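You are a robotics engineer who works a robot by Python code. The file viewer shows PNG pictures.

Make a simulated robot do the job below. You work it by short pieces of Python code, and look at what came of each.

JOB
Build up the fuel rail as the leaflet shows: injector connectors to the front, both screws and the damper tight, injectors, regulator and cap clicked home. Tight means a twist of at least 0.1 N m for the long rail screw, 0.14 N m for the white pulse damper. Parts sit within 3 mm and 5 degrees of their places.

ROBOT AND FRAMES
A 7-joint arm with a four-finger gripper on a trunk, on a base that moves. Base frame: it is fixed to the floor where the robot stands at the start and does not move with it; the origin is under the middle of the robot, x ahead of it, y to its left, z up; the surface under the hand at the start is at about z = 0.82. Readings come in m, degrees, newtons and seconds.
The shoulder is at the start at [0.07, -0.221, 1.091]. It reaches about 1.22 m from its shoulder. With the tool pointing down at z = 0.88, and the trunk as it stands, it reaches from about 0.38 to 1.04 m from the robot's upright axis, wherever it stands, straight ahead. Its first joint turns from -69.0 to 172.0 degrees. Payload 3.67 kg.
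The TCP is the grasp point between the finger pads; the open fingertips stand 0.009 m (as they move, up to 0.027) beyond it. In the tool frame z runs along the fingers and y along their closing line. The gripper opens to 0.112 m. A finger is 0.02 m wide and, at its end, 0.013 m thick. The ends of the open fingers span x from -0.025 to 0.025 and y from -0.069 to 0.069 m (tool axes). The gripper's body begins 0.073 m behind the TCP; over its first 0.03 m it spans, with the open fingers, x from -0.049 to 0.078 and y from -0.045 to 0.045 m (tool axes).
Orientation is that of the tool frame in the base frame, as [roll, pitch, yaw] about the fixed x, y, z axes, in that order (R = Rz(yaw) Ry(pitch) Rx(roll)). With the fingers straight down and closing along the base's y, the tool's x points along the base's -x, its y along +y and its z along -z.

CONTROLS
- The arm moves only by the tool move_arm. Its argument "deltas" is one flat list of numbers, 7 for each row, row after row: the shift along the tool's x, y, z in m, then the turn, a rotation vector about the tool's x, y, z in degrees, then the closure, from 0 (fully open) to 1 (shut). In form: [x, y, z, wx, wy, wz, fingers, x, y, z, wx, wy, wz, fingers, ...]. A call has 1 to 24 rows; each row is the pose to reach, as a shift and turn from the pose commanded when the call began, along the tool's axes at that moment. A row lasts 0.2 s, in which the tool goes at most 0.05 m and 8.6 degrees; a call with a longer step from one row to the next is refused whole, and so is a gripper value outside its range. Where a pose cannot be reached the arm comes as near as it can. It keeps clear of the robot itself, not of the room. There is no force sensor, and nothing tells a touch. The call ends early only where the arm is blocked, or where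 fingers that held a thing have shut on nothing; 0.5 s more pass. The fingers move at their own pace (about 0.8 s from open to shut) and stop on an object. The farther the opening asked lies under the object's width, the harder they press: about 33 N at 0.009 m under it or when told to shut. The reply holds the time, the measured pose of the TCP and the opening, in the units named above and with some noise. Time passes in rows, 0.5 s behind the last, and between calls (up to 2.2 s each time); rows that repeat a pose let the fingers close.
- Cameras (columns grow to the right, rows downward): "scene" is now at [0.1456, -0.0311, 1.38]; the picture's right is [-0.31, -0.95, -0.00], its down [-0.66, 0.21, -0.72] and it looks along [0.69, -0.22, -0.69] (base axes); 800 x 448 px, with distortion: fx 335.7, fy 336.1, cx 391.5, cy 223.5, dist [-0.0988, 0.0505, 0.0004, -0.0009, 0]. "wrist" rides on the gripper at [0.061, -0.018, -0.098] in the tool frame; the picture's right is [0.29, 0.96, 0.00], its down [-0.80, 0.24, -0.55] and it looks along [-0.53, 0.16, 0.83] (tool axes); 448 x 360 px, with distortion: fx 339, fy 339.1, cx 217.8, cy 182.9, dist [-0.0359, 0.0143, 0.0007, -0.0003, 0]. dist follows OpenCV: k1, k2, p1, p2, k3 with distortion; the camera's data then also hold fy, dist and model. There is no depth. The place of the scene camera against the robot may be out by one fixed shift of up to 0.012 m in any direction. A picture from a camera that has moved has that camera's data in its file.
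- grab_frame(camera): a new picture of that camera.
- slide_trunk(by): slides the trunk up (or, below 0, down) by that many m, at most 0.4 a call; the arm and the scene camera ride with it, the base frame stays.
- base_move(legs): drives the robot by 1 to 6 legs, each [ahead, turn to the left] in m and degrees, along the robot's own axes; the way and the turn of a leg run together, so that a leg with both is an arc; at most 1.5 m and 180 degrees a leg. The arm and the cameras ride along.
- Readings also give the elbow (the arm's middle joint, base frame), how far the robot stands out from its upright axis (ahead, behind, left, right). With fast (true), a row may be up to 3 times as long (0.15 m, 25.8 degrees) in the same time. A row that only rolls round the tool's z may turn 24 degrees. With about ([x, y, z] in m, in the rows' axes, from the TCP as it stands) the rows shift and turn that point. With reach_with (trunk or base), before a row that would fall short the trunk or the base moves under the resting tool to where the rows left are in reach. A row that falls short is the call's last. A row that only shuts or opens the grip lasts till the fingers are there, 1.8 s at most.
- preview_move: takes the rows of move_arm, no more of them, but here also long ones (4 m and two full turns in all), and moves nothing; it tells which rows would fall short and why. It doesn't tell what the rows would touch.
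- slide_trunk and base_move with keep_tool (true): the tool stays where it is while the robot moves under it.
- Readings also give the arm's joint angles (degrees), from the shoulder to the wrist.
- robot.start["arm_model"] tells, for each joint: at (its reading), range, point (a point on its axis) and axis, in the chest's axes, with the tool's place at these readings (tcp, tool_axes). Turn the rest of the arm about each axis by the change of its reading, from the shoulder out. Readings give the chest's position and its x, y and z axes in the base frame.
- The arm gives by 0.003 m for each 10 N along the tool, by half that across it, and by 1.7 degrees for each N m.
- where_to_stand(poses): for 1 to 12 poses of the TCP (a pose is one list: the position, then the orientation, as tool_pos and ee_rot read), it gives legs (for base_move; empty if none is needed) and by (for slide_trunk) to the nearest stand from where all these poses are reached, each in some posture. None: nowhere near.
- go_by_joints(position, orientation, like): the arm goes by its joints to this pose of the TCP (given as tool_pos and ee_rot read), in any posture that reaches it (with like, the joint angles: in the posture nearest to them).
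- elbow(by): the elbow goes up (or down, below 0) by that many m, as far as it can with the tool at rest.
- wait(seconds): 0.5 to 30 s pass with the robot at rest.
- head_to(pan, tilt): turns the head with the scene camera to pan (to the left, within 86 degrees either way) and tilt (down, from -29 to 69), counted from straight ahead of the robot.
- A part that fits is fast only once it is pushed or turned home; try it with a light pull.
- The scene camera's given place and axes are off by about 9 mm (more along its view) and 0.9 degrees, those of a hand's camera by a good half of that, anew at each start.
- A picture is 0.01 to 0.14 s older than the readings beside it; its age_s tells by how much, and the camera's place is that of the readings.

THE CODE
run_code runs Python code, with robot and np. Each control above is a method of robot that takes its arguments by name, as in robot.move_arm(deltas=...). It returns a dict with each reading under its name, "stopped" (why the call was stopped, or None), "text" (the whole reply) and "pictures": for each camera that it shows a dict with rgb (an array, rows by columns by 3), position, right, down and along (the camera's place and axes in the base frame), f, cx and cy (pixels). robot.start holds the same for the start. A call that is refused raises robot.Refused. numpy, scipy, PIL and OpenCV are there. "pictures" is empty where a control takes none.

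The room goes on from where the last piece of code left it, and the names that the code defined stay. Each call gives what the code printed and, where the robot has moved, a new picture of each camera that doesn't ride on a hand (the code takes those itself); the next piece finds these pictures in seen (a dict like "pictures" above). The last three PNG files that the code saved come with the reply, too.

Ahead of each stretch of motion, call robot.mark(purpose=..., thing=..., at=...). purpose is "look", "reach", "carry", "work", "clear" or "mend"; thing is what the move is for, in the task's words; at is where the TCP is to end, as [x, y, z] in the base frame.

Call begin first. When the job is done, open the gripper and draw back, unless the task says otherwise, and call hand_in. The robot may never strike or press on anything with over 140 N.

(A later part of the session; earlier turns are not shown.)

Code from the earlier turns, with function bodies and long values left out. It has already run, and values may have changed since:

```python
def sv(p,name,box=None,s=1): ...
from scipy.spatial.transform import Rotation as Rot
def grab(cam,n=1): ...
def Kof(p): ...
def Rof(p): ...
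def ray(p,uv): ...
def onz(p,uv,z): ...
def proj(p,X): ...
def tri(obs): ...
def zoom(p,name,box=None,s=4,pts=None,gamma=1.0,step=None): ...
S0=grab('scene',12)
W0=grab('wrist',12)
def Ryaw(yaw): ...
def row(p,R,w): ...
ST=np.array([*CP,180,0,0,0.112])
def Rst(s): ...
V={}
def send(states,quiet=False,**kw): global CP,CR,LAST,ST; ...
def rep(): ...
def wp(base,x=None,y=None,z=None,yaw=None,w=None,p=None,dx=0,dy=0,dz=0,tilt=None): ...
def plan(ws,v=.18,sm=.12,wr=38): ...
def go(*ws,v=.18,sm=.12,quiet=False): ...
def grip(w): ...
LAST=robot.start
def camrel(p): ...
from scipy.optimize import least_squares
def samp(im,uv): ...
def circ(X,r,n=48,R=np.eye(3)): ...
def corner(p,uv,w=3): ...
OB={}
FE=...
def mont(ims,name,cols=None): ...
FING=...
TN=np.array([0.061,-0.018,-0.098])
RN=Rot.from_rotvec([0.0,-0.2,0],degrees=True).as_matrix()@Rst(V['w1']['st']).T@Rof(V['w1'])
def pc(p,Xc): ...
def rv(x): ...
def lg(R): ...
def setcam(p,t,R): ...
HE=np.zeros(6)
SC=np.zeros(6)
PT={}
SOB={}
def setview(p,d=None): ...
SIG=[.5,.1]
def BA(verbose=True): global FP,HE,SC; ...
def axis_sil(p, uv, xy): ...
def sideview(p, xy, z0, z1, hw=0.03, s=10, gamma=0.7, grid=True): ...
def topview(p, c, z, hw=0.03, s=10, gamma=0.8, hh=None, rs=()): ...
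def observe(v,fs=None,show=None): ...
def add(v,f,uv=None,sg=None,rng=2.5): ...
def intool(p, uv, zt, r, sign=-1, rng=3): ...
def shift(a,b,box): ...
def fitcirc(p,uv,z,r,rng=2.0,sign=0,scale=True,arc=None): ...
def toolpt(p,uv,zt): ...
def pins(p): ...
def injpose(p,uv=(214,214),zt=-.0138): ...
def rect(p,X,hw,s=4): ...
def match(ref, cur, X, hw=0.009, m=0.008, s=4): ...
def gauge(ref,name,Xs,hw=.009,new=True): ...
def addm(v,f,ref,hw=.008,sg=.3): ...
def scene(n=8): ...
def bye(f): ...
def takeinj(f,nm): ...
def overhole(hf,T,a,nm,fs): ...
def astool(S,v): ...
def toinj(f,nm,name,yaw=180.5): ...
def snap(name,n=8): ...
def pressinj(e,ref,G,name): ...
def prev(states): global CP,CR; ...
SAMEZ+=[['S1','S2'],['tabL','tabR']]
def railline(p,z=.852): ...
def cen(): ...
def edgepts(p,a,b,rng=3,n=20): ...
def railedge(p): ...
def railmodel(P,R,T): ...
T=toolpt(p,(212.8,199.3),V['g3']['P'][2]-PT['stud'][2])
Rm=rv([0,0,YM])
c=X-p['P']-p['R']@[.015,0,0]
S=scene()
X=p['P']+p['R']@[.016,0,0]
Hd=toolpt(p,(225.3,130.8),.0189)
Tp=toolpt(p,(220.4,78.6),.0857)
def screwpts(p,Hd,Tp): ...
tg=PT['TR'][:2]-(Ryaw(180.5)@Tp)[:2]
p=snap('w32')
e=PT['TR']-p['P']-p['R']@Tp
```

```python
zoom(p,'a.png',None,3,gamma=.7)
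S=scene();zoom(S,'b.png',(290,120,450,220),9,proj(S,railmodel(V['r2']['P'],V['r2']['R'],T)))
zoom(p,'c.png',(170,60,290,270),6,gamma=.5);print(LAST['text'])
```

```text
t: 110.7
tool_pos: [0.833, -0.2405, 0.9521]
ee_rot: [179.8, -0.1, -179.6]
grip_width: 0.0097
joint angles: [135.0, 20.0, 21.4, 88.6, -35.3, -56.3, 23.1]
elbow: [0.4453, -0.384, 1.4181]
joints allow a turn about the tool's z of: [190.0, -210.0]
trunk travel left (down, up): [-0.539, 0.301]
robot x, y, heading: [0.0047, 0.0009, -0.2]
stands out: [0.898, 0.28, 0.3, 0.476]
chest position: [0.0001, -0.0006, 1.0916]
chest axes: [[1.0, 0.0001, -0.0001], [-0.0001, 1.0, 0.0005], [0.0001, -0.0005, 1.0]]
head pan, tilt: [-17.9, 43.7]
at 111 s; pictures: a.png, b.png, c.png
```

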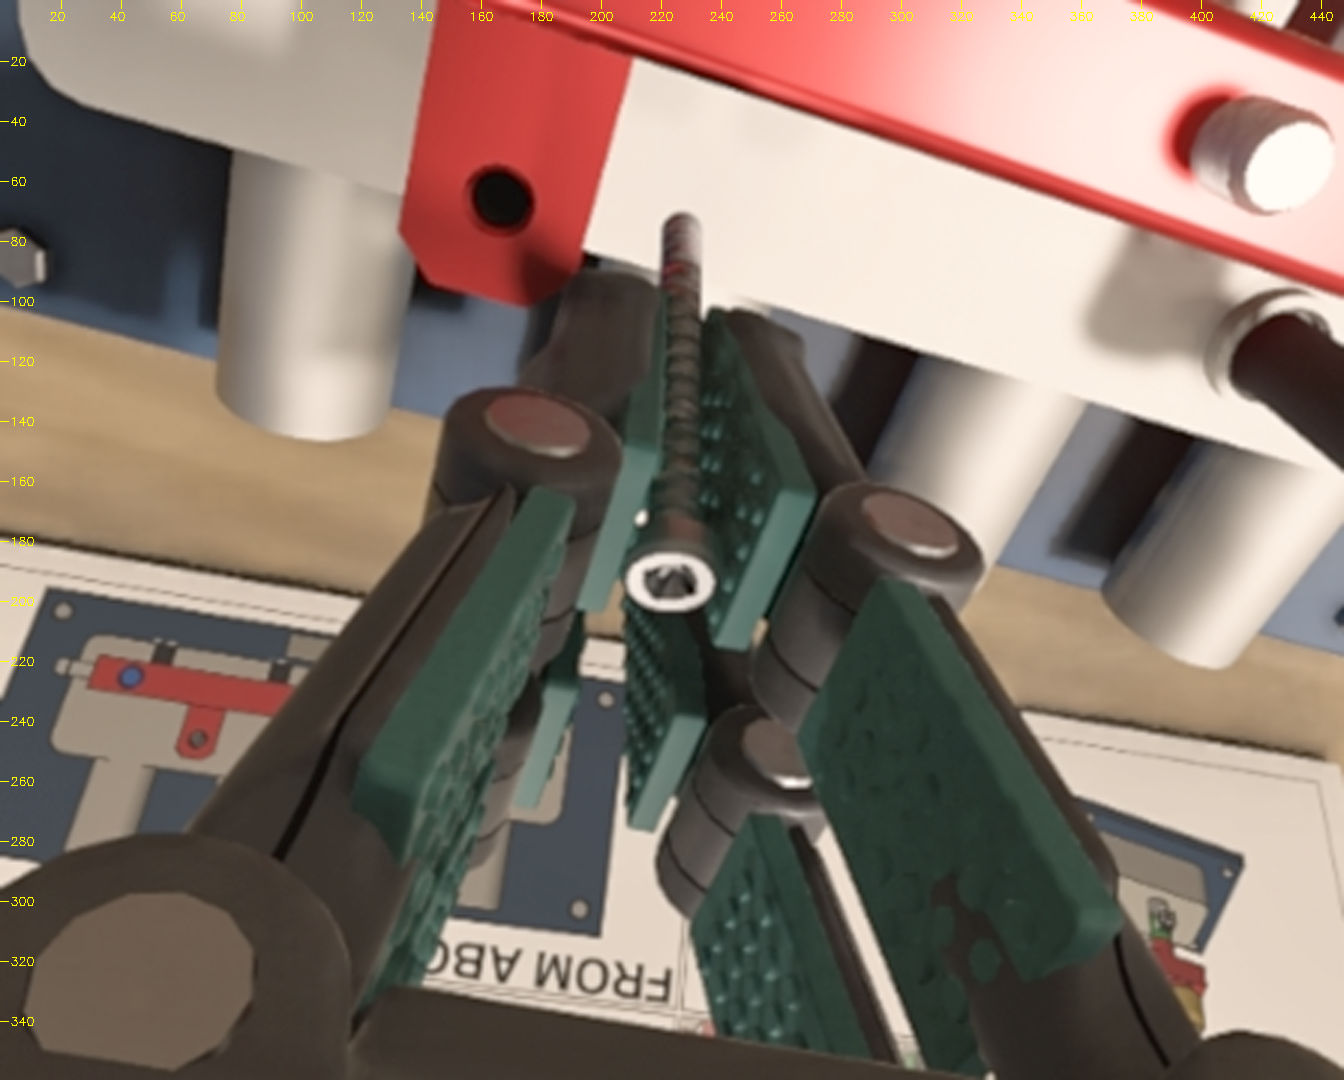

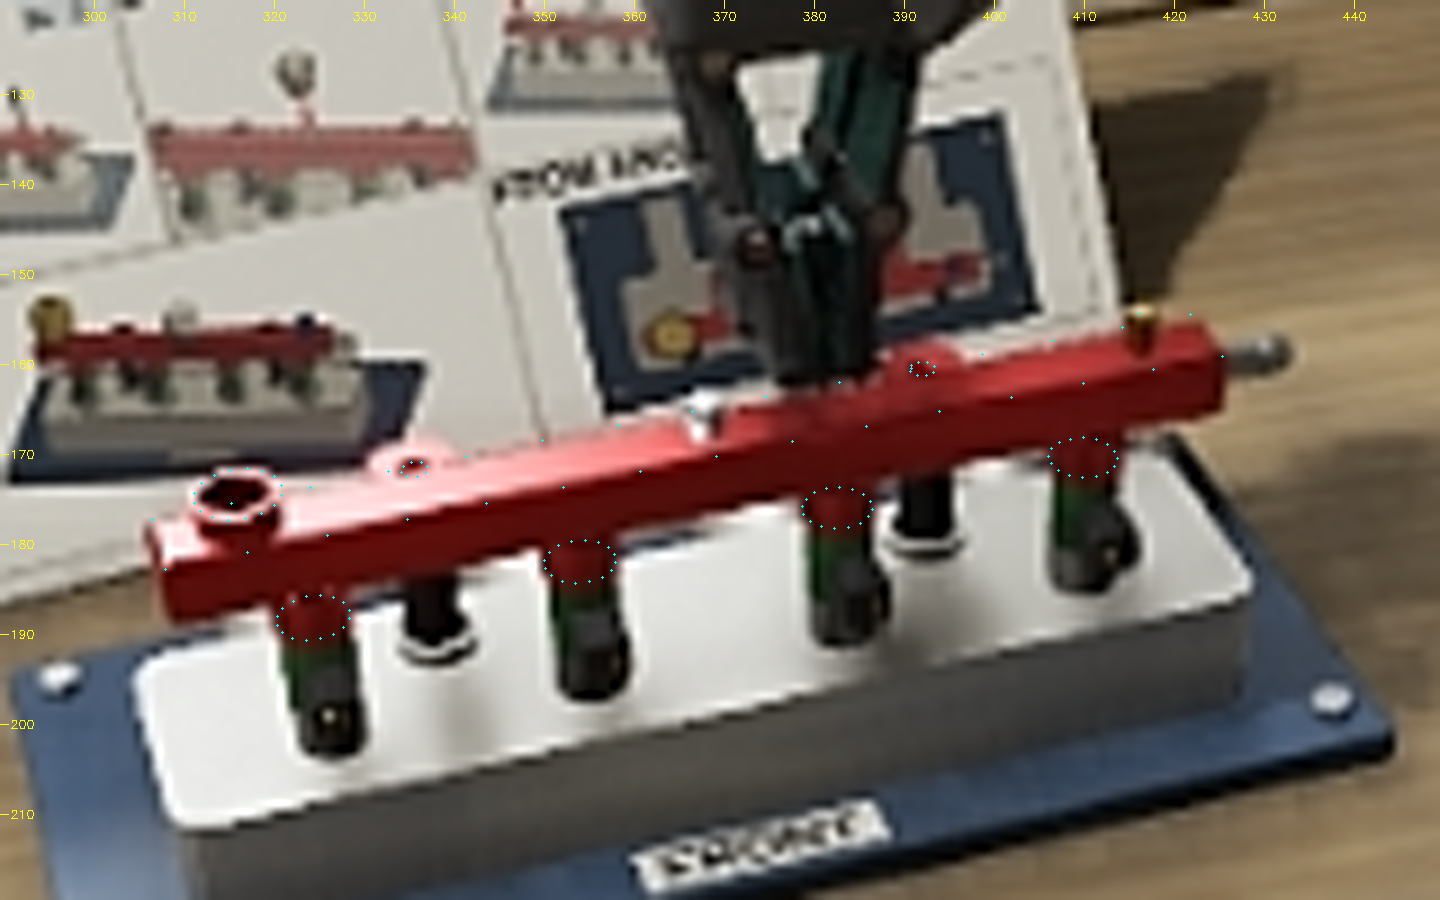

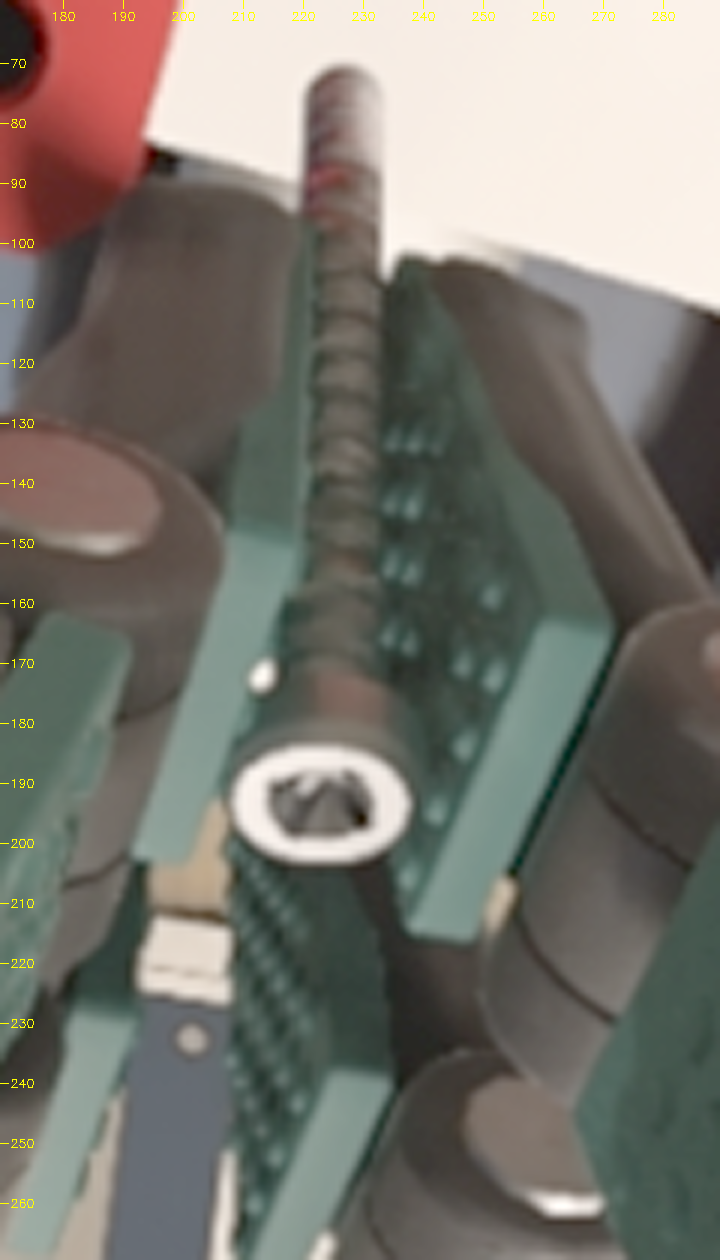

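```python
import inspect
ZP={'TR':(.930,1.5),'TL':(.930,1.5),'STUD':(.954,1.),'VALVE':(.9563,1.5)}
SOB.pop('STUD');SOB.pop('VALVE')
def BA(verbose=True,quiet=True):
    global HE,SC,FP
    vs=sorted({v for v,f in OB});fs=sorted({f for v,f in OB if f in PT});fv=sorted(FING)
    for v in vs:setview(V[v])
    for f in fs:ZP.setdefault(f,(PT[f][2],5.))
    zp=np.array([ZP[f] for f in fs])
    x0=np.r_[HE,SC,np.concatenate([V[v]['d'] for v in vs]),np.concatenate([PT[f]*1e3 for f in fs]),FP]
    a=12+6*len(vs);b=a+3*len(fs);lab=[];vi=[];fi=[];M1=[];M2=[]
    for i,v in enumerate(vs):
        p=V[v];ff=[f for f in fs if (v,f) in OB];Rc=Rst(p['st']);r=p['rd']
        M1.append(np.r_[(np.array(r['tool_pos'])-p['st'][:3])*1e3,lg(Rot.from_euler('xyz',r['ee_rot'],degrees=True).as_matrix()@Rc.T)])
        R2=p['raw'][1]@RN.T;M2.append(np.r_[(p['raw'][0]-R2@TN-p['st'][:3])*1e3,lg(R2@Rc.T)])
        lab+=[(v,f) for f in ff];vi+=[i]*len(ff);fi+=[fs.index(f) for f in ff]
    M1=np.array(M1);M2=np.array(M2);UV=np.array([OB[k][0] for k in lab]);SG=np.array([OB[k][1] for k in lab])[:,None]
    RC=np.array([Rst(V[v]['st']) for v in vs]);PC=np.array([V[v]['st'][:3] for v in vs]);LO=np.array([V[v].get('loose',1) for v in vs])[:,None]
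    sf=[f for f in fs if f in SOB];lab+=[('S',f) for f in sf];si=[fs.index(f) for f in sf];SU=np.array([SOB[f][0] for f in sf]);SS=np.array([SOB[f][1] for f in sf])[:,None]
    GZ=[[fs.index(f) for f in g if f in fs] for g in SAMEZ];s2=np.array([.6,.6,.6,.1,.1,.1])
    def res(x):
        T=TN+x[:3]*1e-3;Rh=rv(x[3:6])@RN;X=x[a:b].reshape(-1,3)*1e-3;q=[x[:3]/4,x[3:6]/.4,x[6:9]/10,x[9:12]/.7]
        D=x[12:a].reshape(-1,6);R=rv(D[:,3:])@RC;P=PC+D[:,:3]*1e-3
        o=[((pc(W0,(np.einsum('ni,nij->nj',X[fi]-P[vi],R[vi])-T)@Rh)-UV)/SG).ravel()]
        q+=[(D/np.repeat(SIG,3)/LO).ravel(),((D-M1)/s2).ravel(),((D-M2)/s2/[2,2,2,1,1,1]).ravel()]
        o.append(((pc(S0,(X[si]-S0['raw'][0]-x[6:9]*1e-3)@(rv(x[9:12])@S0['raw'][1]))-SU)/SS).ravel())
        xo,xi,dy=x[b:b+3]
        for i,v in enumerate(fv):
            h,z=x[b+3+2*i:b+5+2*i];F=np.array([[xx,s*h,z] for s in(-1,1) for xx in(xo,xi,-xi,-xo)])*1e-3
            o.append(np.nan_to_num((pc(V[v],(F-T)@Rh)-np.array(FING[v],float))/.6).ravel());q.append([(h-dy-V[v]['rd']['grip_width']*500)/.4])
            if v=='w0':q.append([(z-9)/.7])
        q.append([(xo-25)/.6,(xi-5)/1,dy/.7])
        for ii in GZ:
            if len(ii)>1:q.append((X[ii,2]-X[ii,2].mean())*1e3/.1)
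        q.append((X[:,2]-zp[:,0])*1e3/zp[:,1])
        return np.concatenate(o+q)
    s=least_squares(res,x0,loss='soft_l1',f_scale=2);x=s.x;C=np.sqrt(np.diag(np.linalg.pinv(s.jac.T@s.jac)))
    jump=np.abs(x[a:b]-x0[a:b]).reshape(-1,3).max(1);assert jump.max()<6,('landmark jumped',fs[jump.argmax()],jump.max())
    HE=x[:6];SC=x[6:12];FP=x[b:]
    for i,v in enumerate(vs):V[v]['d']=x[12+6*i:18+6*i]
    for p in V.values():setview(p)
    setcam(S0,S0['raw'][0]+SC[:3]*1e-3,rv(SC[3:])@S0['raw'][1])
    for i,f in enumerate(fs):PT[f]=x[a+3*i:a+3*i+3]*1e-3
    e=s.fun[:2*len(lab)].reshape(-1,2)
    print('HE',HE.round(2),'rms',e.std().round(2),'bad',[(l,r.round(1)) for l,r in zip(lab,e) if np.abs(r).max()>2.5])
    for i,f in enumerate(fs):
        if verbose is True or f in verbose:print(f,PT[f],C[a+3*i:a+3*i+3].round(2))
for f,o in(('TL',[.032,.072,.0055]),('TR',[.032,-.072,.0055])):PT[f]=cen()+Rm@o
add('w31','TR',(239.7,71.3));add('w29','TR');add('w31','TL');add('w32','TR',(166.3,66.5));V['w32']['loose']=2
BA(['TR','TL','b1','b2','STUD','VALVE'])
def toolcam(p):
    q=dict(p);setcam(q,TN+HE[:3]*1e-3,rv(HE[3:])@RN);return q
def edgefit(q,model,x0,prior,rng=2.5,it=4):
    # model(x)-> points, tangents(3D), sign; fits them to the picture's edges
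    x=np.array(x0,float)
    for k in range(it):
        X,Tn,sg=model(x);c=proj(q,X);t=proj(q,X+Tn*1e-4)-c;n=np.c_[t[:,1],-t[:,0]];n/=np.linalg.norm(n,axis=1)[:,None]
        s=np.arange(-rng,rng+.01,.1);G=np.gradient(samp(q['rgb'],c[:,None]+n[:,None]*s[None,:,None]),axis=1);g=np.linalg.norm(G,axis=2);j=g.argmax(1)
        w=np.minimum(g.max(1)/np.median(g.max(1)),1)*((j>0)&(j<len(s)-1));e=c+n*s[j][:,None]
        f=lambda x:np.r_[w*np.sum((proj(q,model(x)[0])-e)*n,1)/.3,prior(x)]
        r=least_squares(f,x,loss='cauchy');x=r.x;rng=max(1.2,rng*.75)
    return x,np.median(np.abs(r.fun))*.3
def frame(a):
    a=a/np.linalg.norm(a);return Rot.align_vectors([a],[[0,0,1]])[0].as_matrix()
def arcpts(C,r,R,a0=0,a1=360,n=32):
    a=np.radians(np.linspace(a0,a1,n));return C+r*np.c_[np.cos(a),np.sin(a),0*a]@R.T,np.c_[-np.sin(a),np.cos(a),0*a]@R.T
def screwmodel(x,head=(0,360),f0=.68):
    H=x[:3]*1e-3;Tp=x[3:6]*1e-3;a=Tp-H;R=frame(a);cam=TN+HE[:3]*1e-3;s=np.cross(a,Tp-cam);s/=np.linalg.norm(s)
    p1,t1=arcpts(H,x[6]*1e-3,R,*head);p2,t2=arcpts(Tp,x[7]*1e-3,R,-105,60,14)
    l=np.linspace(f0,.97,8)[:,None];p3=np.r_[H+a*l+s*x[7]*1e-3,H+a*l-s*x[7]*1e-3];t3=np.tile(R[:,2],(16,1))
    return np.r_[p1,p2,p3],np.r_[t1,t2,t3],0
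xa,e_=edgefit(toolcam(V['w31']),lambda x:screwmodel(x,(-60,200)),[14.5,.3,18.9,15,-.7,85.7,4.4,2.9],lambda x:[(x[2]-18.9)*20,(x[5]-85.7)*20],1.5);print(xa,e_)
xb,e_=edgefit(toolcam(p),screwmodel,np.r_[toolpt(p,(223,193.5),-.02)*1e3,toolpt(p,(226.7,76),.046)*1e3,4.45,3],lambda x:[(x[6]-xa[6])*50,(np.linalg.norm(x[3:6]-x[:3])-66.8)*10]);print(xb,e_)
a=xb[3:6]-xb[:3];print(np.degrees(np.arctan2(a[:2],a[2])))
zoom(p,'c.png',(190,60,260,220),7,proj(toolcam(p),screwmodel(xb)[0]),gamma=.7);
```

```text
w31 TR [239.8  71.5] [0.1 0.2] r 4.09 e 0.06
w29 TR [191.8 129.3] [-0.2 -1. ] r 4.08 e 0.06
w31 TL [437.9 134.3] [-0.4 -1.3] r 4.01 e 0.08
w32 TR [165.8  66.7] [-0.5  0.2] r 4.27 e 0.07
HE [ 5.14 -1.82 -3.44 -0.47  0.33 -0.35] rms 0.34 bad []
STUD [ 0.769  -0.1953  0.954 ] [0.27 0.7  0.97]
TL [ 0.8004 -0.1237  0.9303] [0.35 0.88 0.85]
TR [ 0.8017 -0.2677  0.9303] [0.31 0.28 0.84]
VALVE [ 0.7702 -0.3177  0.9563] [0.33 0.41 1.5 ]
b1 [ 0.8009 -0.123   0.8701] [0.24 0.23 0.63]
b2 [ 0.8023 -0.2671  0.8701] [0.28 0.24 0.64]
[14.4598  0.2043 18.9002 15.1083 -1.0943 85.6999  4.4529  2.7537] 0.07759578824358528
[ 10.2355  -0.1337 -17.6356  27.3088  -2.2312  46.9159   4.4504   2.8851] 0.08443501302651762
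[14.815  -1.8611]
at 111 s; pictures: c.png
```

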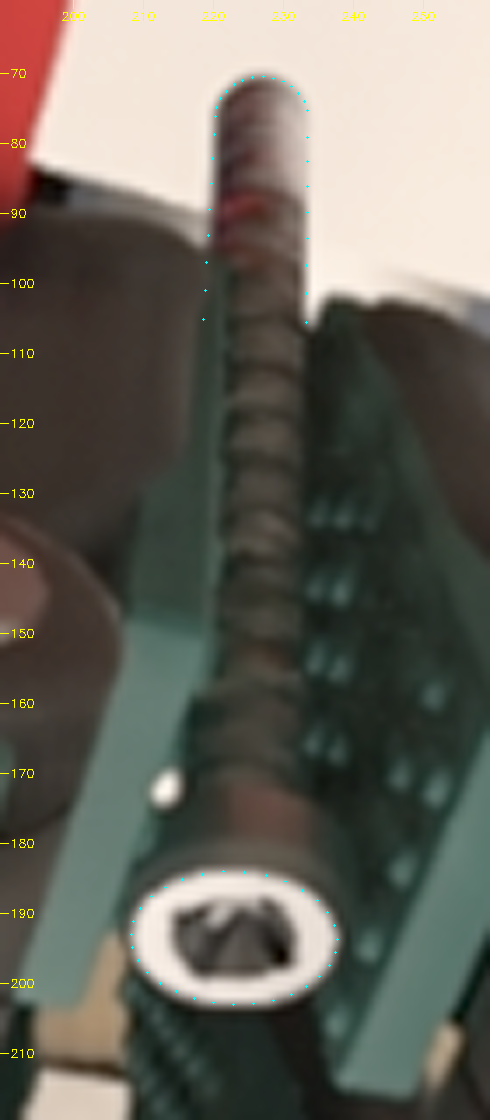

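```python
def tiltfor(a,yaw):
    aw=Ryaw(yaw)@(a/np.linalg.norm(a));return Rot.align_vectors([[0,0,-1]],[aw])[0].as_rotvec(degrees=True)[:2]
def attip(X,Tp,yaw,tilt,**k):
    R=rv([*tilt,0])@Ryaw(yaw);return dict(p=list(np.array(X)-R@Tp),yaw=yaw,tilt=tilt,**k)
Tp=xb[3:6]*1e-3;tl=tiltfor(xb[3:6]-xb[:3],180.5);X0=p['P']+p['R']@Tp;H=np.r_[.5*(PT['TR'][:2]+PT['b2'][:2]),PT['TR'][2]];print(tl,X0,H)
assert abs(H[2]-.930)<.002 and np.linalg.norm(H[:2]-[.802,-.2674])<.002
ws=[attip(X0+[0,0,.045],Tp,180.5,tl*.7),attip(H+[0,.004,.017],Tp,180.5,tl),attip(H+[0,0,.007],Tp,180.5,tl)]
print(prev(plan(ws,.06)))
robot.mark(purpose='mend',thing='first rail screw',at=ws[-1]['p'])
go(*ws,v=.06)
p=snap('w33');xb,e_=edgefit(toolcam(p),screwmodel,xb,lambda x:[(x[6]-xa[6])*50,(np.linalg.norm(x[3:6]-x[:3])-66.8)*10]);print(xb,e_)
zoom(p,'a.png',None,3,np.r_[proj(toolcam(p),screwmodel(xb)[0]),proj(p,circ(PT['TR'],.0041,12))],gamma=.7)
S=scene();mont([sideview(S,H,.92,1.02,.025,8),zoom(p,None,(195,40,260,120),10,proj(p,circ(PT['TR'],.0041,12)),gamma=.7)],'b.png')
```

```text
[  1.9486 -14.7936] [ 0.8052 -0.2428  0.905 ] [ 0.802  -0.2674  0.9303]
every row is in reach
t112.7 cmd [  0.8164  -0.2666   0.9897 180.5      1.9486 -14.7936   0.    ] err mm [1.1 0.2 0.3] rot [ 0.23  0.01 -0.1 ] w 0.0097 j7 27.7 chz 1.0917
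[ 10.4841  -0.2203 -17.9901  27.5859  -2.2661  46.5563   4.4499   2.971 ] 0.05489233867201376
at 113 s; pictures: scene, a.png, b.png
```

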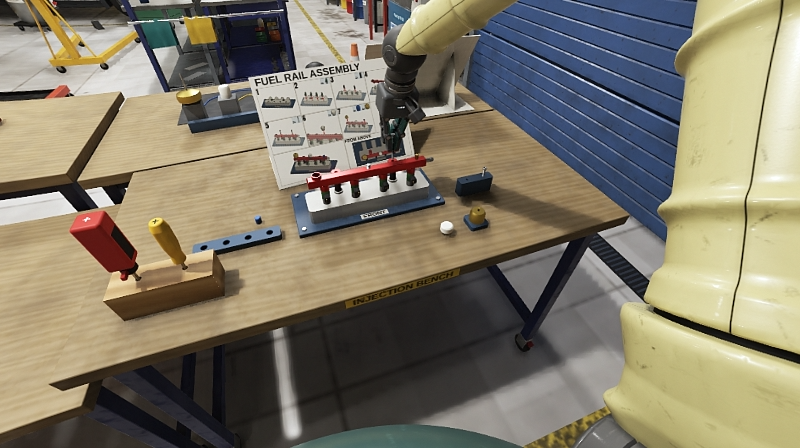

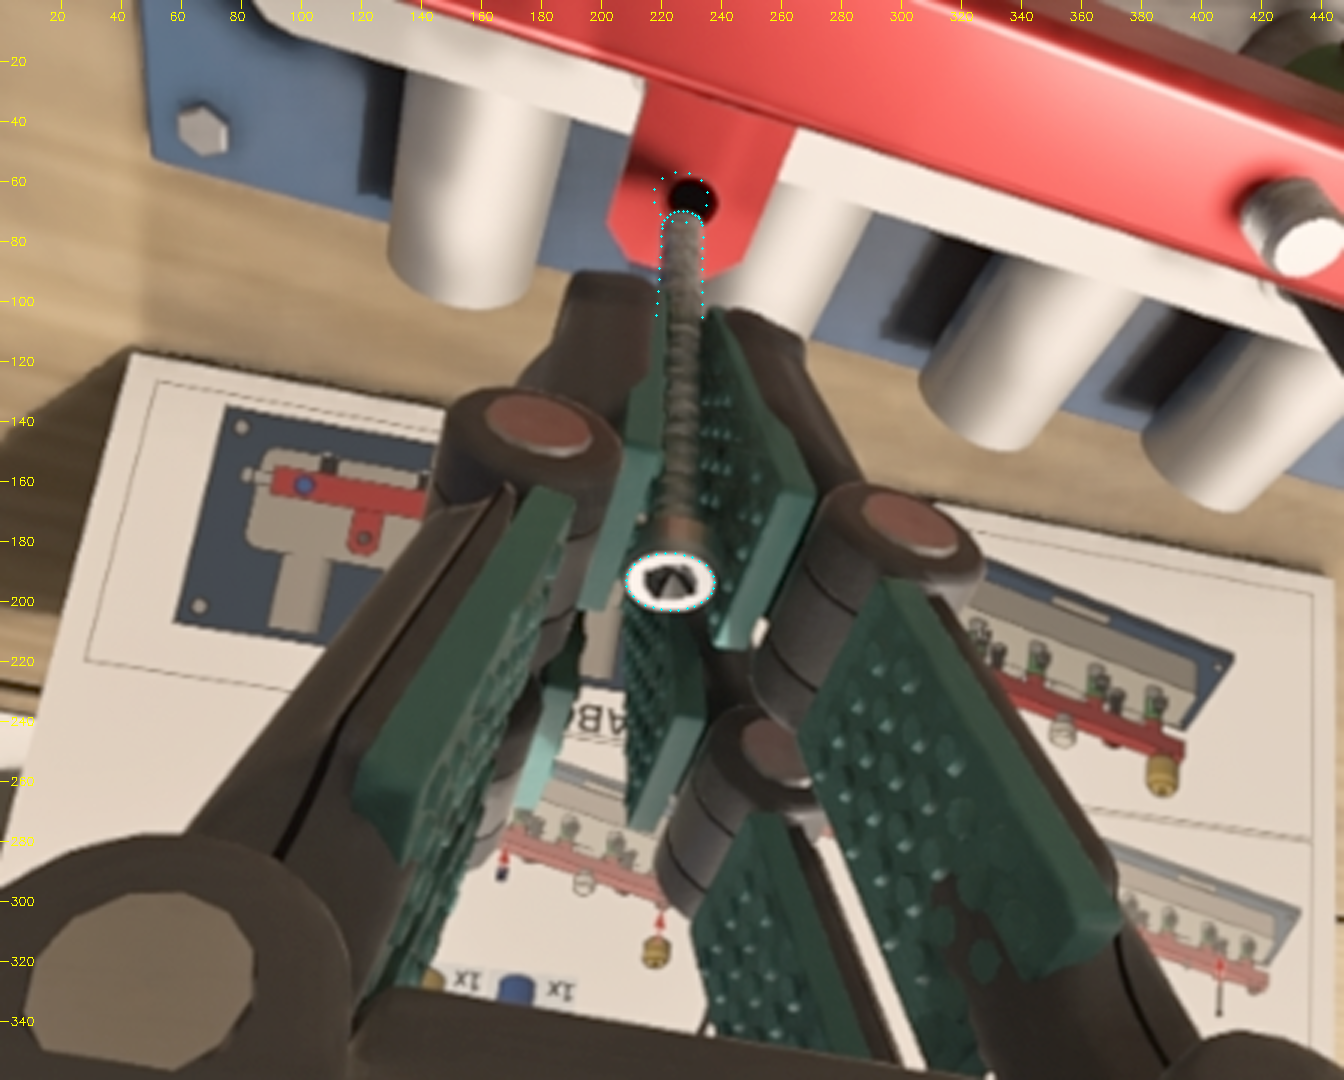

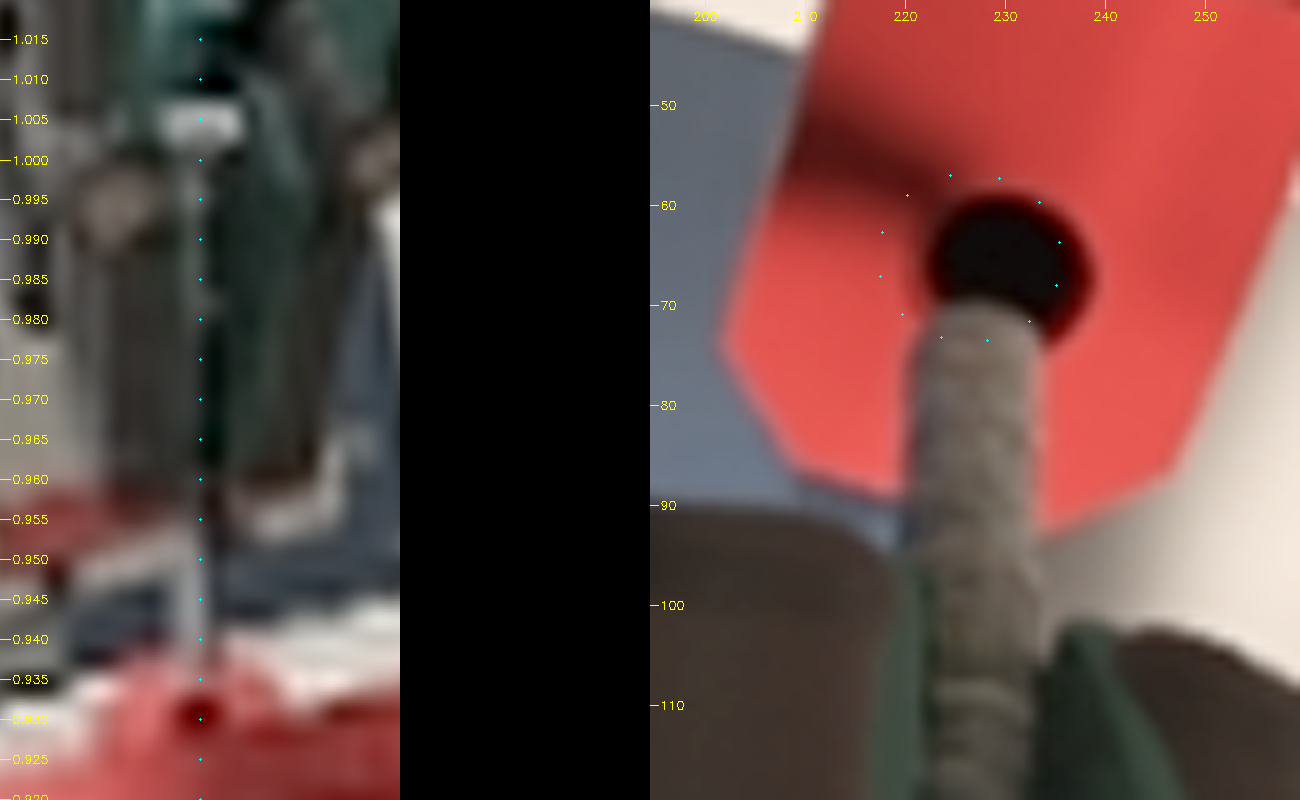

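```python
OB['w33','TR']=(np.array([230.0,66.7]),.3);addm('w33','boltBR','w31');add('w33','STUD',(436.7,82),.3);BA(['TR','b2']);print(p['d'])
Tp=xb[3:6]*1e-3;H=np.r_[.7*PT['TR'][:2]+.3*PT['b2'][:2],PT['TR'][2]];e=H-p['P']-p['R']@Tp;print(e*1e3)
assert np.abs(e[:2]).max()<.003 and -.01<e[2]<-.004
go(dict(dx=e[0],dy=e[1],dz=-.004),dict(dz=e[2]+.004-.0145),v=.018)
p=gauge('w33','w34',['boltBR',PT['TR']+[-.012,.011,0]],.006);x2,e_=edgefit(toolcam(p),lambda x:screwmodel(np.r_[x,xb[3:]]),xb[:3],lambda x:[]);print(x2)
zoom(p,'a.png',(160,40,300,220),6,gamma=.7);
```

```text
w33 boltBR match 0.96 [2.2 1. ]
w33 STUD [436.1  82.3] [-0.6  0.3] r 4.15 e 0.13
HE [ 5.13 -1.82 -3.43 -0.47  0.33 -0.35] rms 0.35 bad []
TR [ 0.8019 -0.2674  0.9295] [0.3  0.25 0.67]
b2 [ 0.8023 -0.267   0.8701] [0.28 0.24 0.62]
[ 0.3573 -1.152   0.2904  0.1201 -0.0014 -0.0711]
[ 0.0391  1.2139 -8.4138]
t114.6 cmd [  0.8164  -0.2654   0.9668 180.5      1.9486 -14.7936   0.    ] err mm [ 1.5 -0.7 -0.3] rot [ 0.13  0.01 -0.02] w 0.0097 j7 28.2 chz 1.0917
w34 actual [ 0.8154 -0.2666  0.9668] dev [-1.05 -1.19  0.06  0.06 -0.79  0.05] match [0.96, 0.98] rms 3.5
[ 10.4886  -0.2342 -18.0187]
at 115 s; pictures: scene, a.png
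```

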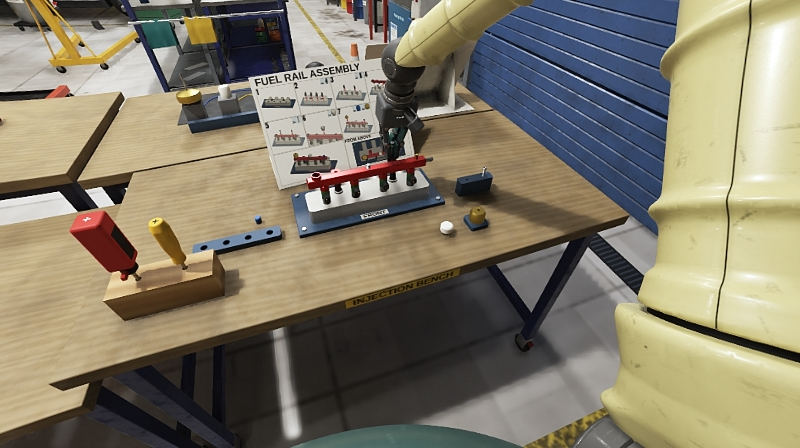

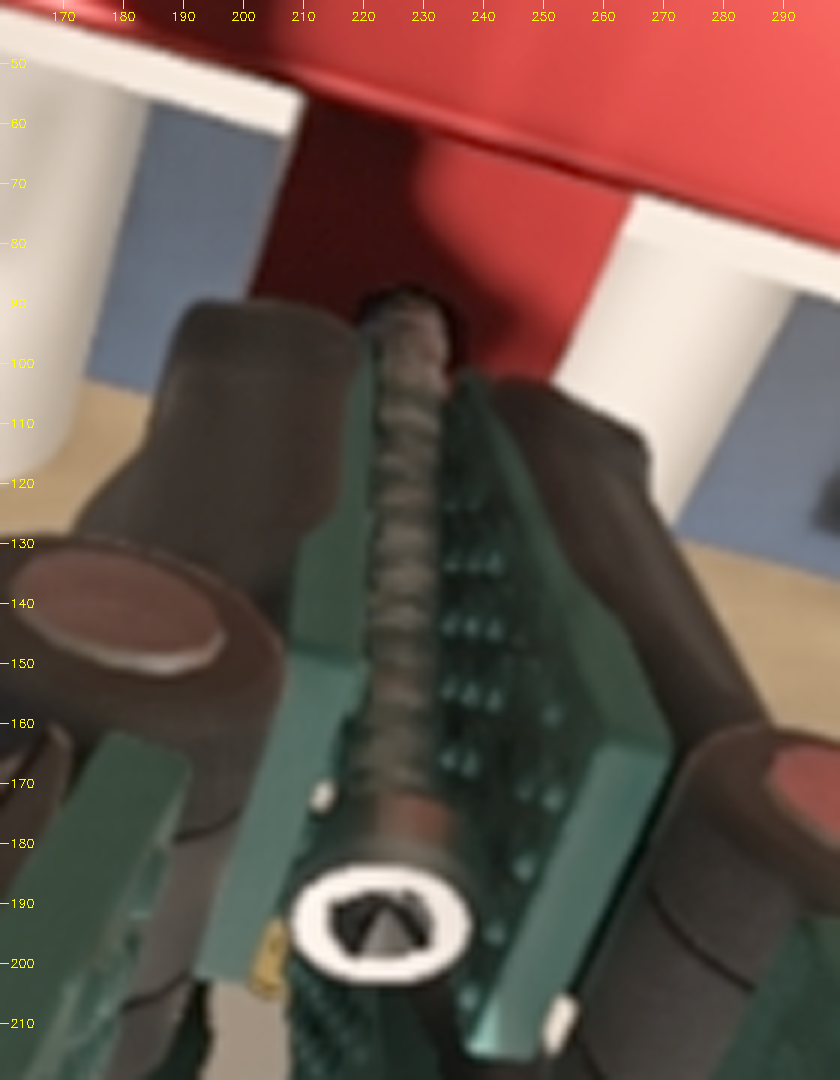

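```python
robot.mark(purpose='clear',thing='first rail screw',at=[*ST[:2],1.0])
grip(.026)
p=snap('w35');zoom(p,'a.png',(160,40,300,220),6,gamma=.7)
S=scene();mont([sideview(S,H,.91,.96,.025,10),sideview(p,H,.91,.96,.025,10)],'b.png')
```

```text
t115.2 cmd [  0.8164  -0.2654   0.9668 180.5      1.9486 -14.7936   0.026 ] err mm [ 0.3 -0.2  0. ] rot [ 0.13  0.01 -0.02] w 0.0256 j7 28.2 chz 1.0917
at 115 s; pictures: scene, a.png, b.png
```

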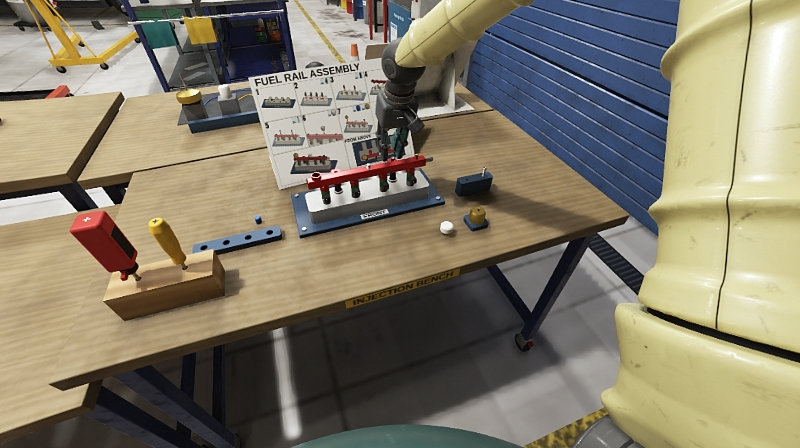

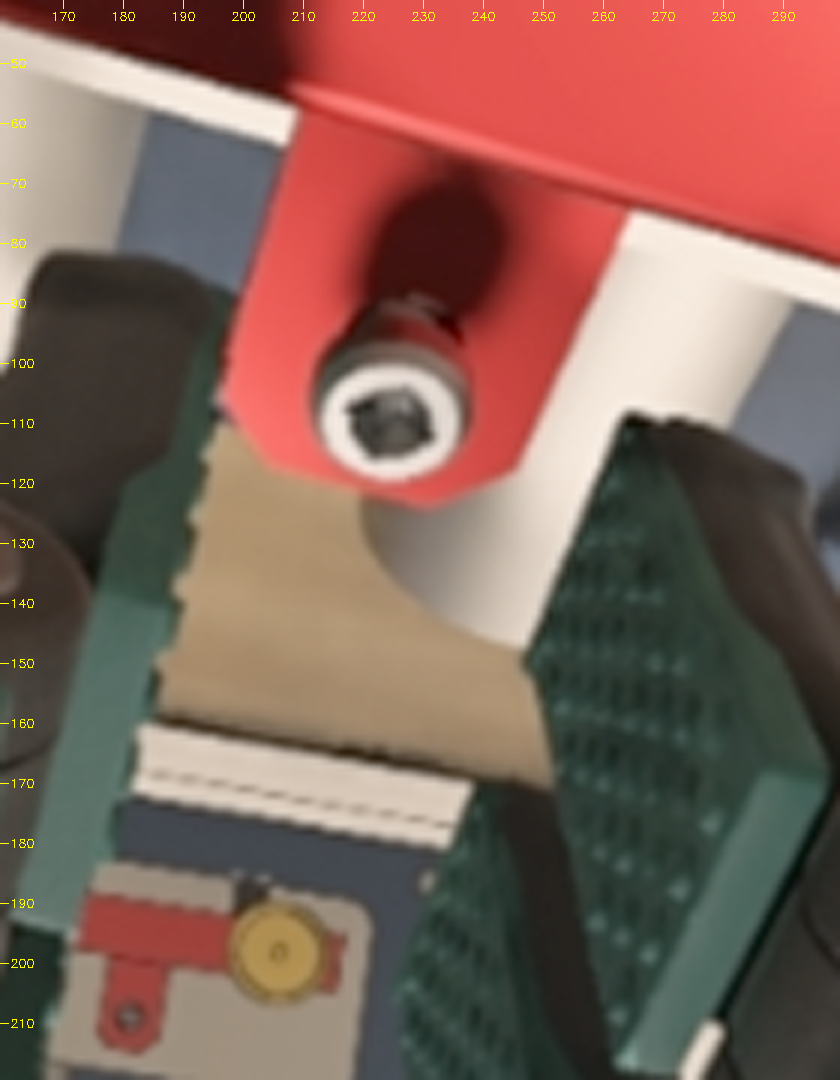

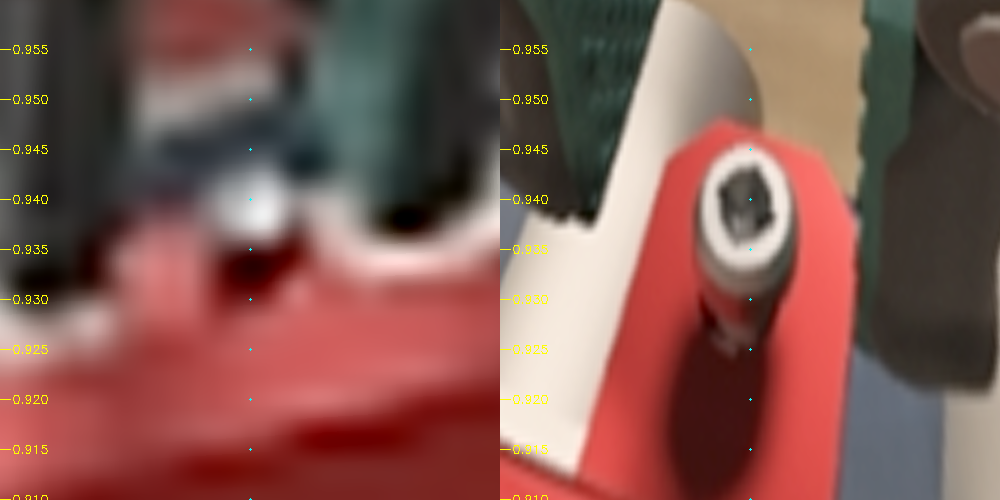

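```python
X=PT['sc2'];assert np.linalg.norm(X-[.753,-.511,.888])<.003
robot.mark(purpose='reach',thing='second rail screw',at=[X[0]+.015,X[1],0.907])
go(dict(dz=.035,v=.08),dict(p=[.81,-.38,1.0],tilt=[0,0]),dict(p=[.772,-.495,.965]),dict(p=[X[0]+.015,X[1]+.0005,.926],w=.03,v=.1),v=.17)
p=snap('w36');u,rr,e_=fitcirc(p,proj(p,X),X[2],.00445,rng=3.5,sign=-1);print(u,rr,e_,onz(p,u,X[2])-X)
zoom(p,'a.png',(170,50,290,170),7,proj(p,circ(onz(p,u,X[2]),rr,16)),gamma=.7);
```

```text
t118.3 cmd [  0.768   -0.5104   0.926  180.5      0.       0.       0.03  ] err mm [ 0.1  1.2 -0.4] rot [ 0.1  0.  -0.2] w 0.0285 j7 8.1 chz 1.0923
[222.3208 110.1892] 0.004363510871154541 0.078905931105684 [-0.0003  0.0006  0.    ]
at 118 s; pictures: scene, a.png
```

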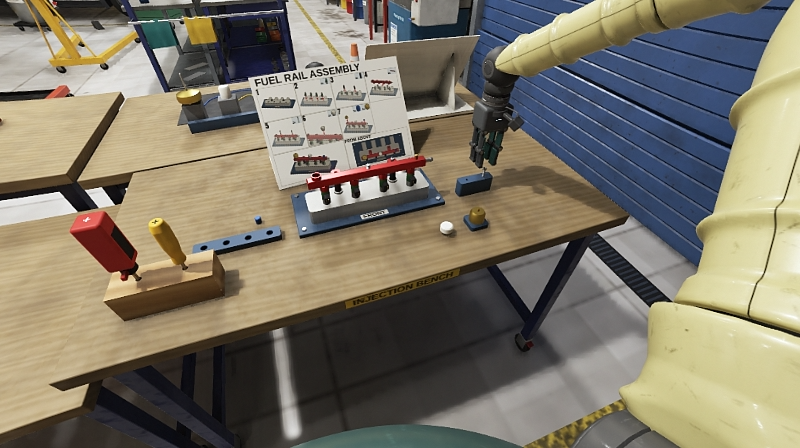

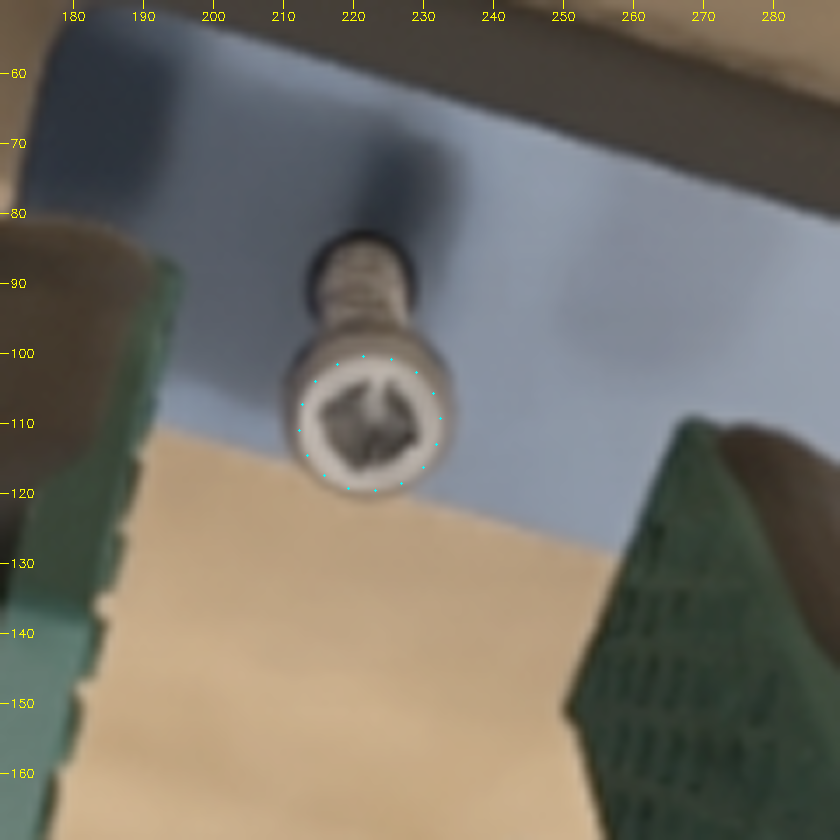

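```python
c=onz(p,u,X[2])-p['P']-p['R']@[.015,.0002,0];print(c);assert np.abs(c[:2]).max()<.003
go(dict(z=.9068,dx=c[0],dy=c[1],w=.024),v=.05);grip(0);assert .009<LAST['grip_width']<.013
robot.mark(purpose='carry',thing='second rail screw',at=[PT['TL'][0]+.015,PT['TL'][1],0.961])
go(dict(dz=.055,v=.08),dict(p=[.812,-.39,1.042]),dict(p=[.817,-.2,1.044]),dict(p=[.816,-.133,1.034]),v=.18)
p=snap('w37');FE['TL']=FE['TR']=(.93,.0041,1);observe('w37',['TL','STUD','boltBL','boltBR'],'a.png');BA(['TL','b1']);print(p['d'])
xc,e_=edgefit(toolcam(p),lambda x:screwmodel(x,(-60,200)),xa,lambda x:[(x[2]-18.6)*20,(x[5]-85.4)*20,(x[7]-2.85)*10],3);print(xc,e_)
zoom(p,'b.png',(195,60,255,150),10,proj(toolcam(p),screwmodel(xc)[0]),gamma=.8);
```

```text
[-0.0003 -0.0009 -0.0377]
t119.5 cmd [  0.7677  -0.5112   0.9068 180.5      0.       0.       0.024 ] err mm [1.5 1.6 0. ] rot [ 0.2  0.  -0.1] w 0.0243 j7 8.1 chz 1.0923
t120.0 cmd [  0.7677  -0.5112   0.9068 180.5      0.       0.       0.    ] err mm [ 1.7  0.5 -0.4] rot [ 0.2  0.  -0.1] w 0.0108 j7 8.0 chz 1.0923
t123.9 cmd [  0.816  -0.133   1.034 180.5     0.      0.      0.   ] err mm [-0.3  0.3  0.1] rot [-0.   0.1 -0.1] w 0.0108 j7 28.3 chz 1.0916
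w37 TL[-0.7  0.5] boltBL[-1.3 -0.2]
HE [ 5.1  -1.83 -3.49 -0.48  0.34 -0.34] rms 0.35 bad []
TL [ 0.8008 -0.1227  0.9293] [0.27 0.37 0.58]
b1 [ 0.8009 -0.123   0.8701] [0.24 0.23 0.59]
[-0.4646  0.6458  0.1517  0.0936  0.0453 -0.0552]
[15.3086  0.0409 18.5999 16.2719 -0.2069 85.4002  4.4604  2.4848] 0.09087814933989419
at 124 s; pictures: scene, a.png, b.png
```

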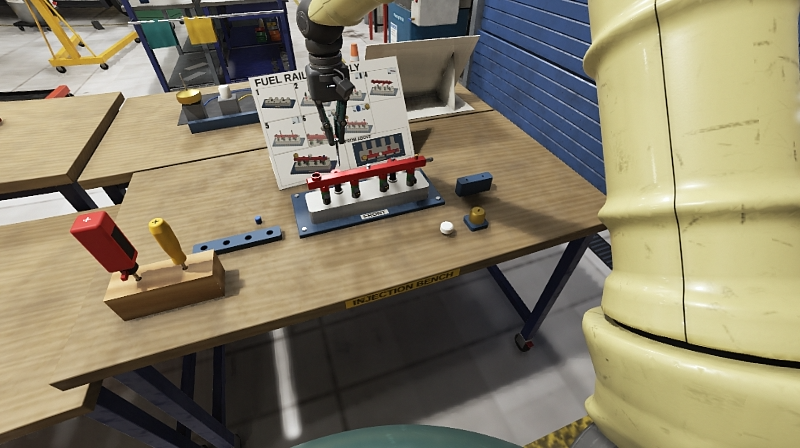

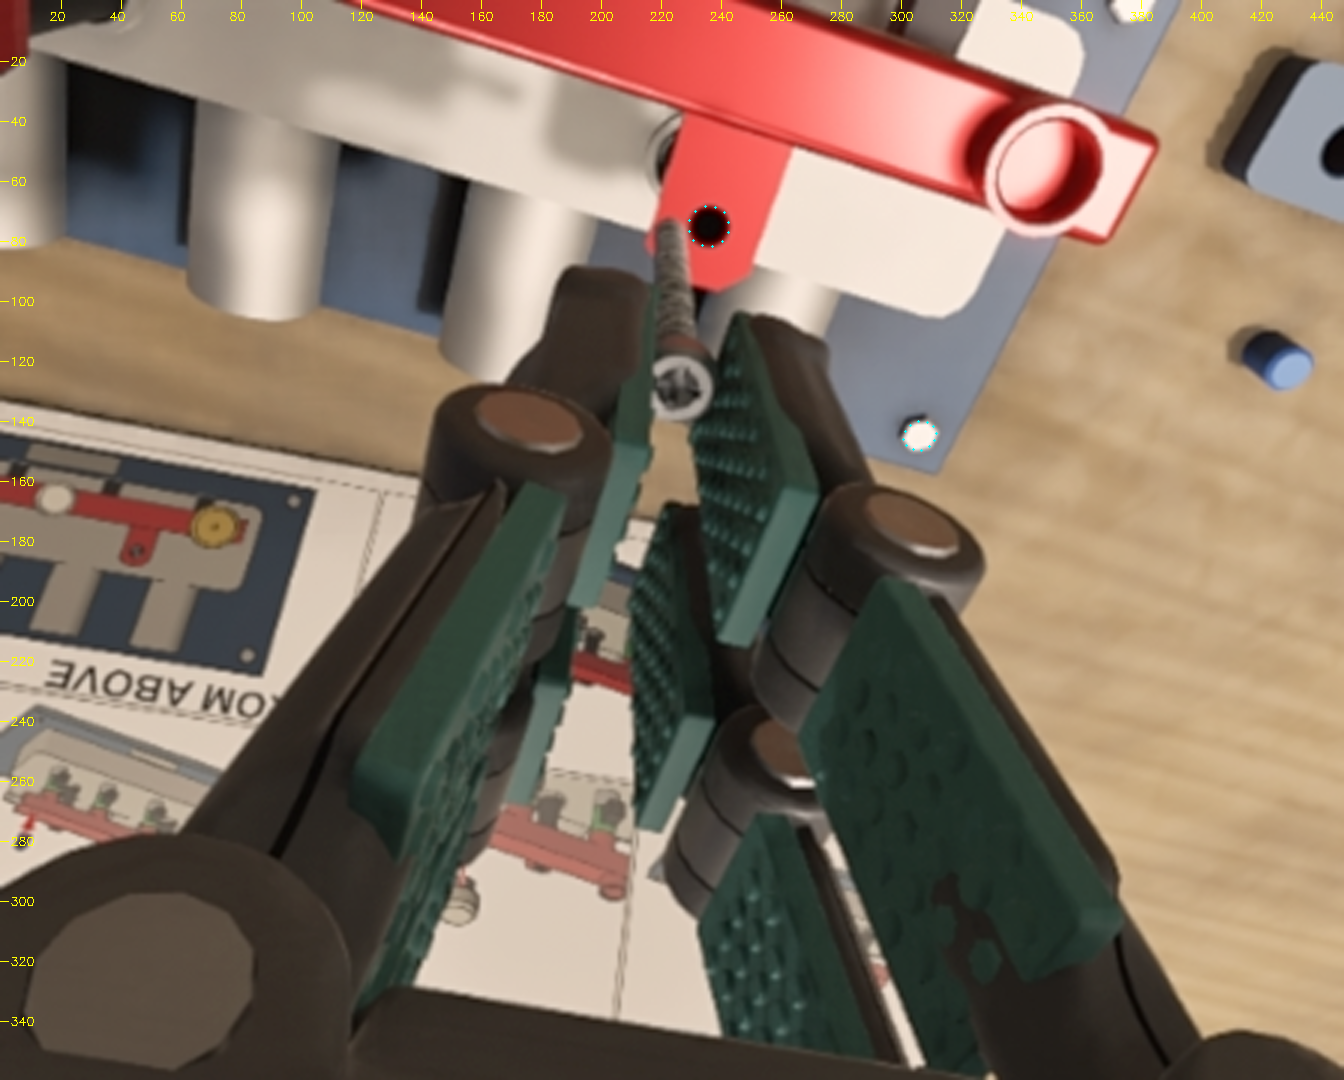

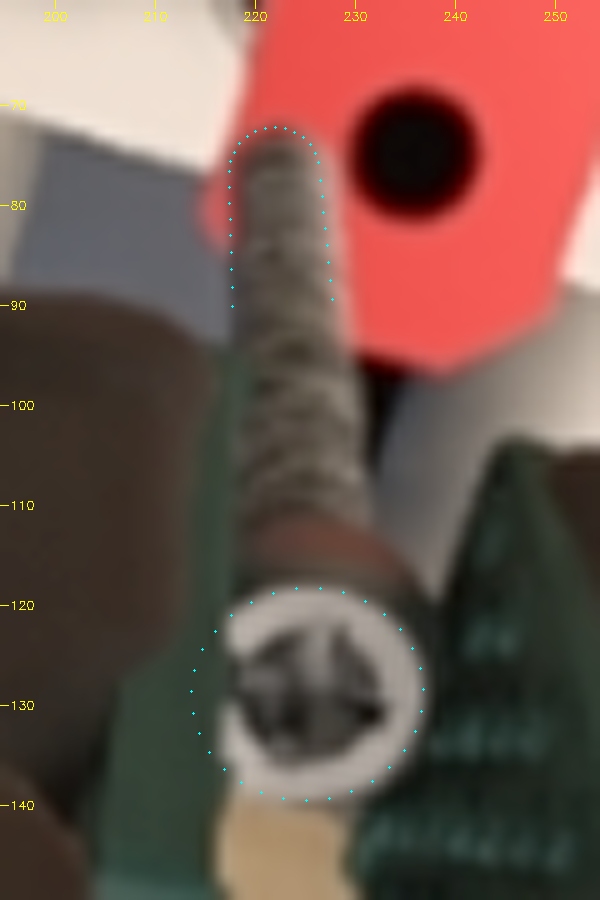

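```python
Tp=toolpt(p,(222.6,77.4),.0854);print(Tp);H=np.r_[.7*PT['TL'][:2]+.3*PT['b1'][:2],PT['TL'][2]];assert np.linalg.norm(H-[.801,-.123,.93])<.002
FE['SOCK']=(.955,.0105,0);PT['SOCK']=onz(p,(347.7,56.5),.955);print(PT['SOCK']);mont([topview(p,PT['SOCK'],.955,.018,14,1.3,rs=(9,10,12))],'c.png')
go(attip(H+[0,0,.006]-np.r_[p['d'][:2]*.0007,0],Tp,180.5,[0,-.4]),v=.03)
p=snap('w38');observe('w38',['boltBL']);zoom(p,'b.png',(195,55,255,110),16,proj(p,circ(PT['TL'],.0041,12)),gamma=.8);
```

```text
[0.0161 0.0002 0.0854]
[ 0.7678 -0.0743  0.955 ]
t125.0 cmd [  0.8166  -0.1234   1.0208 180.5      0.      -0.4      0.    ] err mm [0.5 0.3 0.6] rot [ 0.1  0.  -0.1] w 0.0108 j7 29.0 chz 1.0916
w38 boltBL[ 0.4 -0.1]
at 125 s; pictures: scene, c.png, b.png
```

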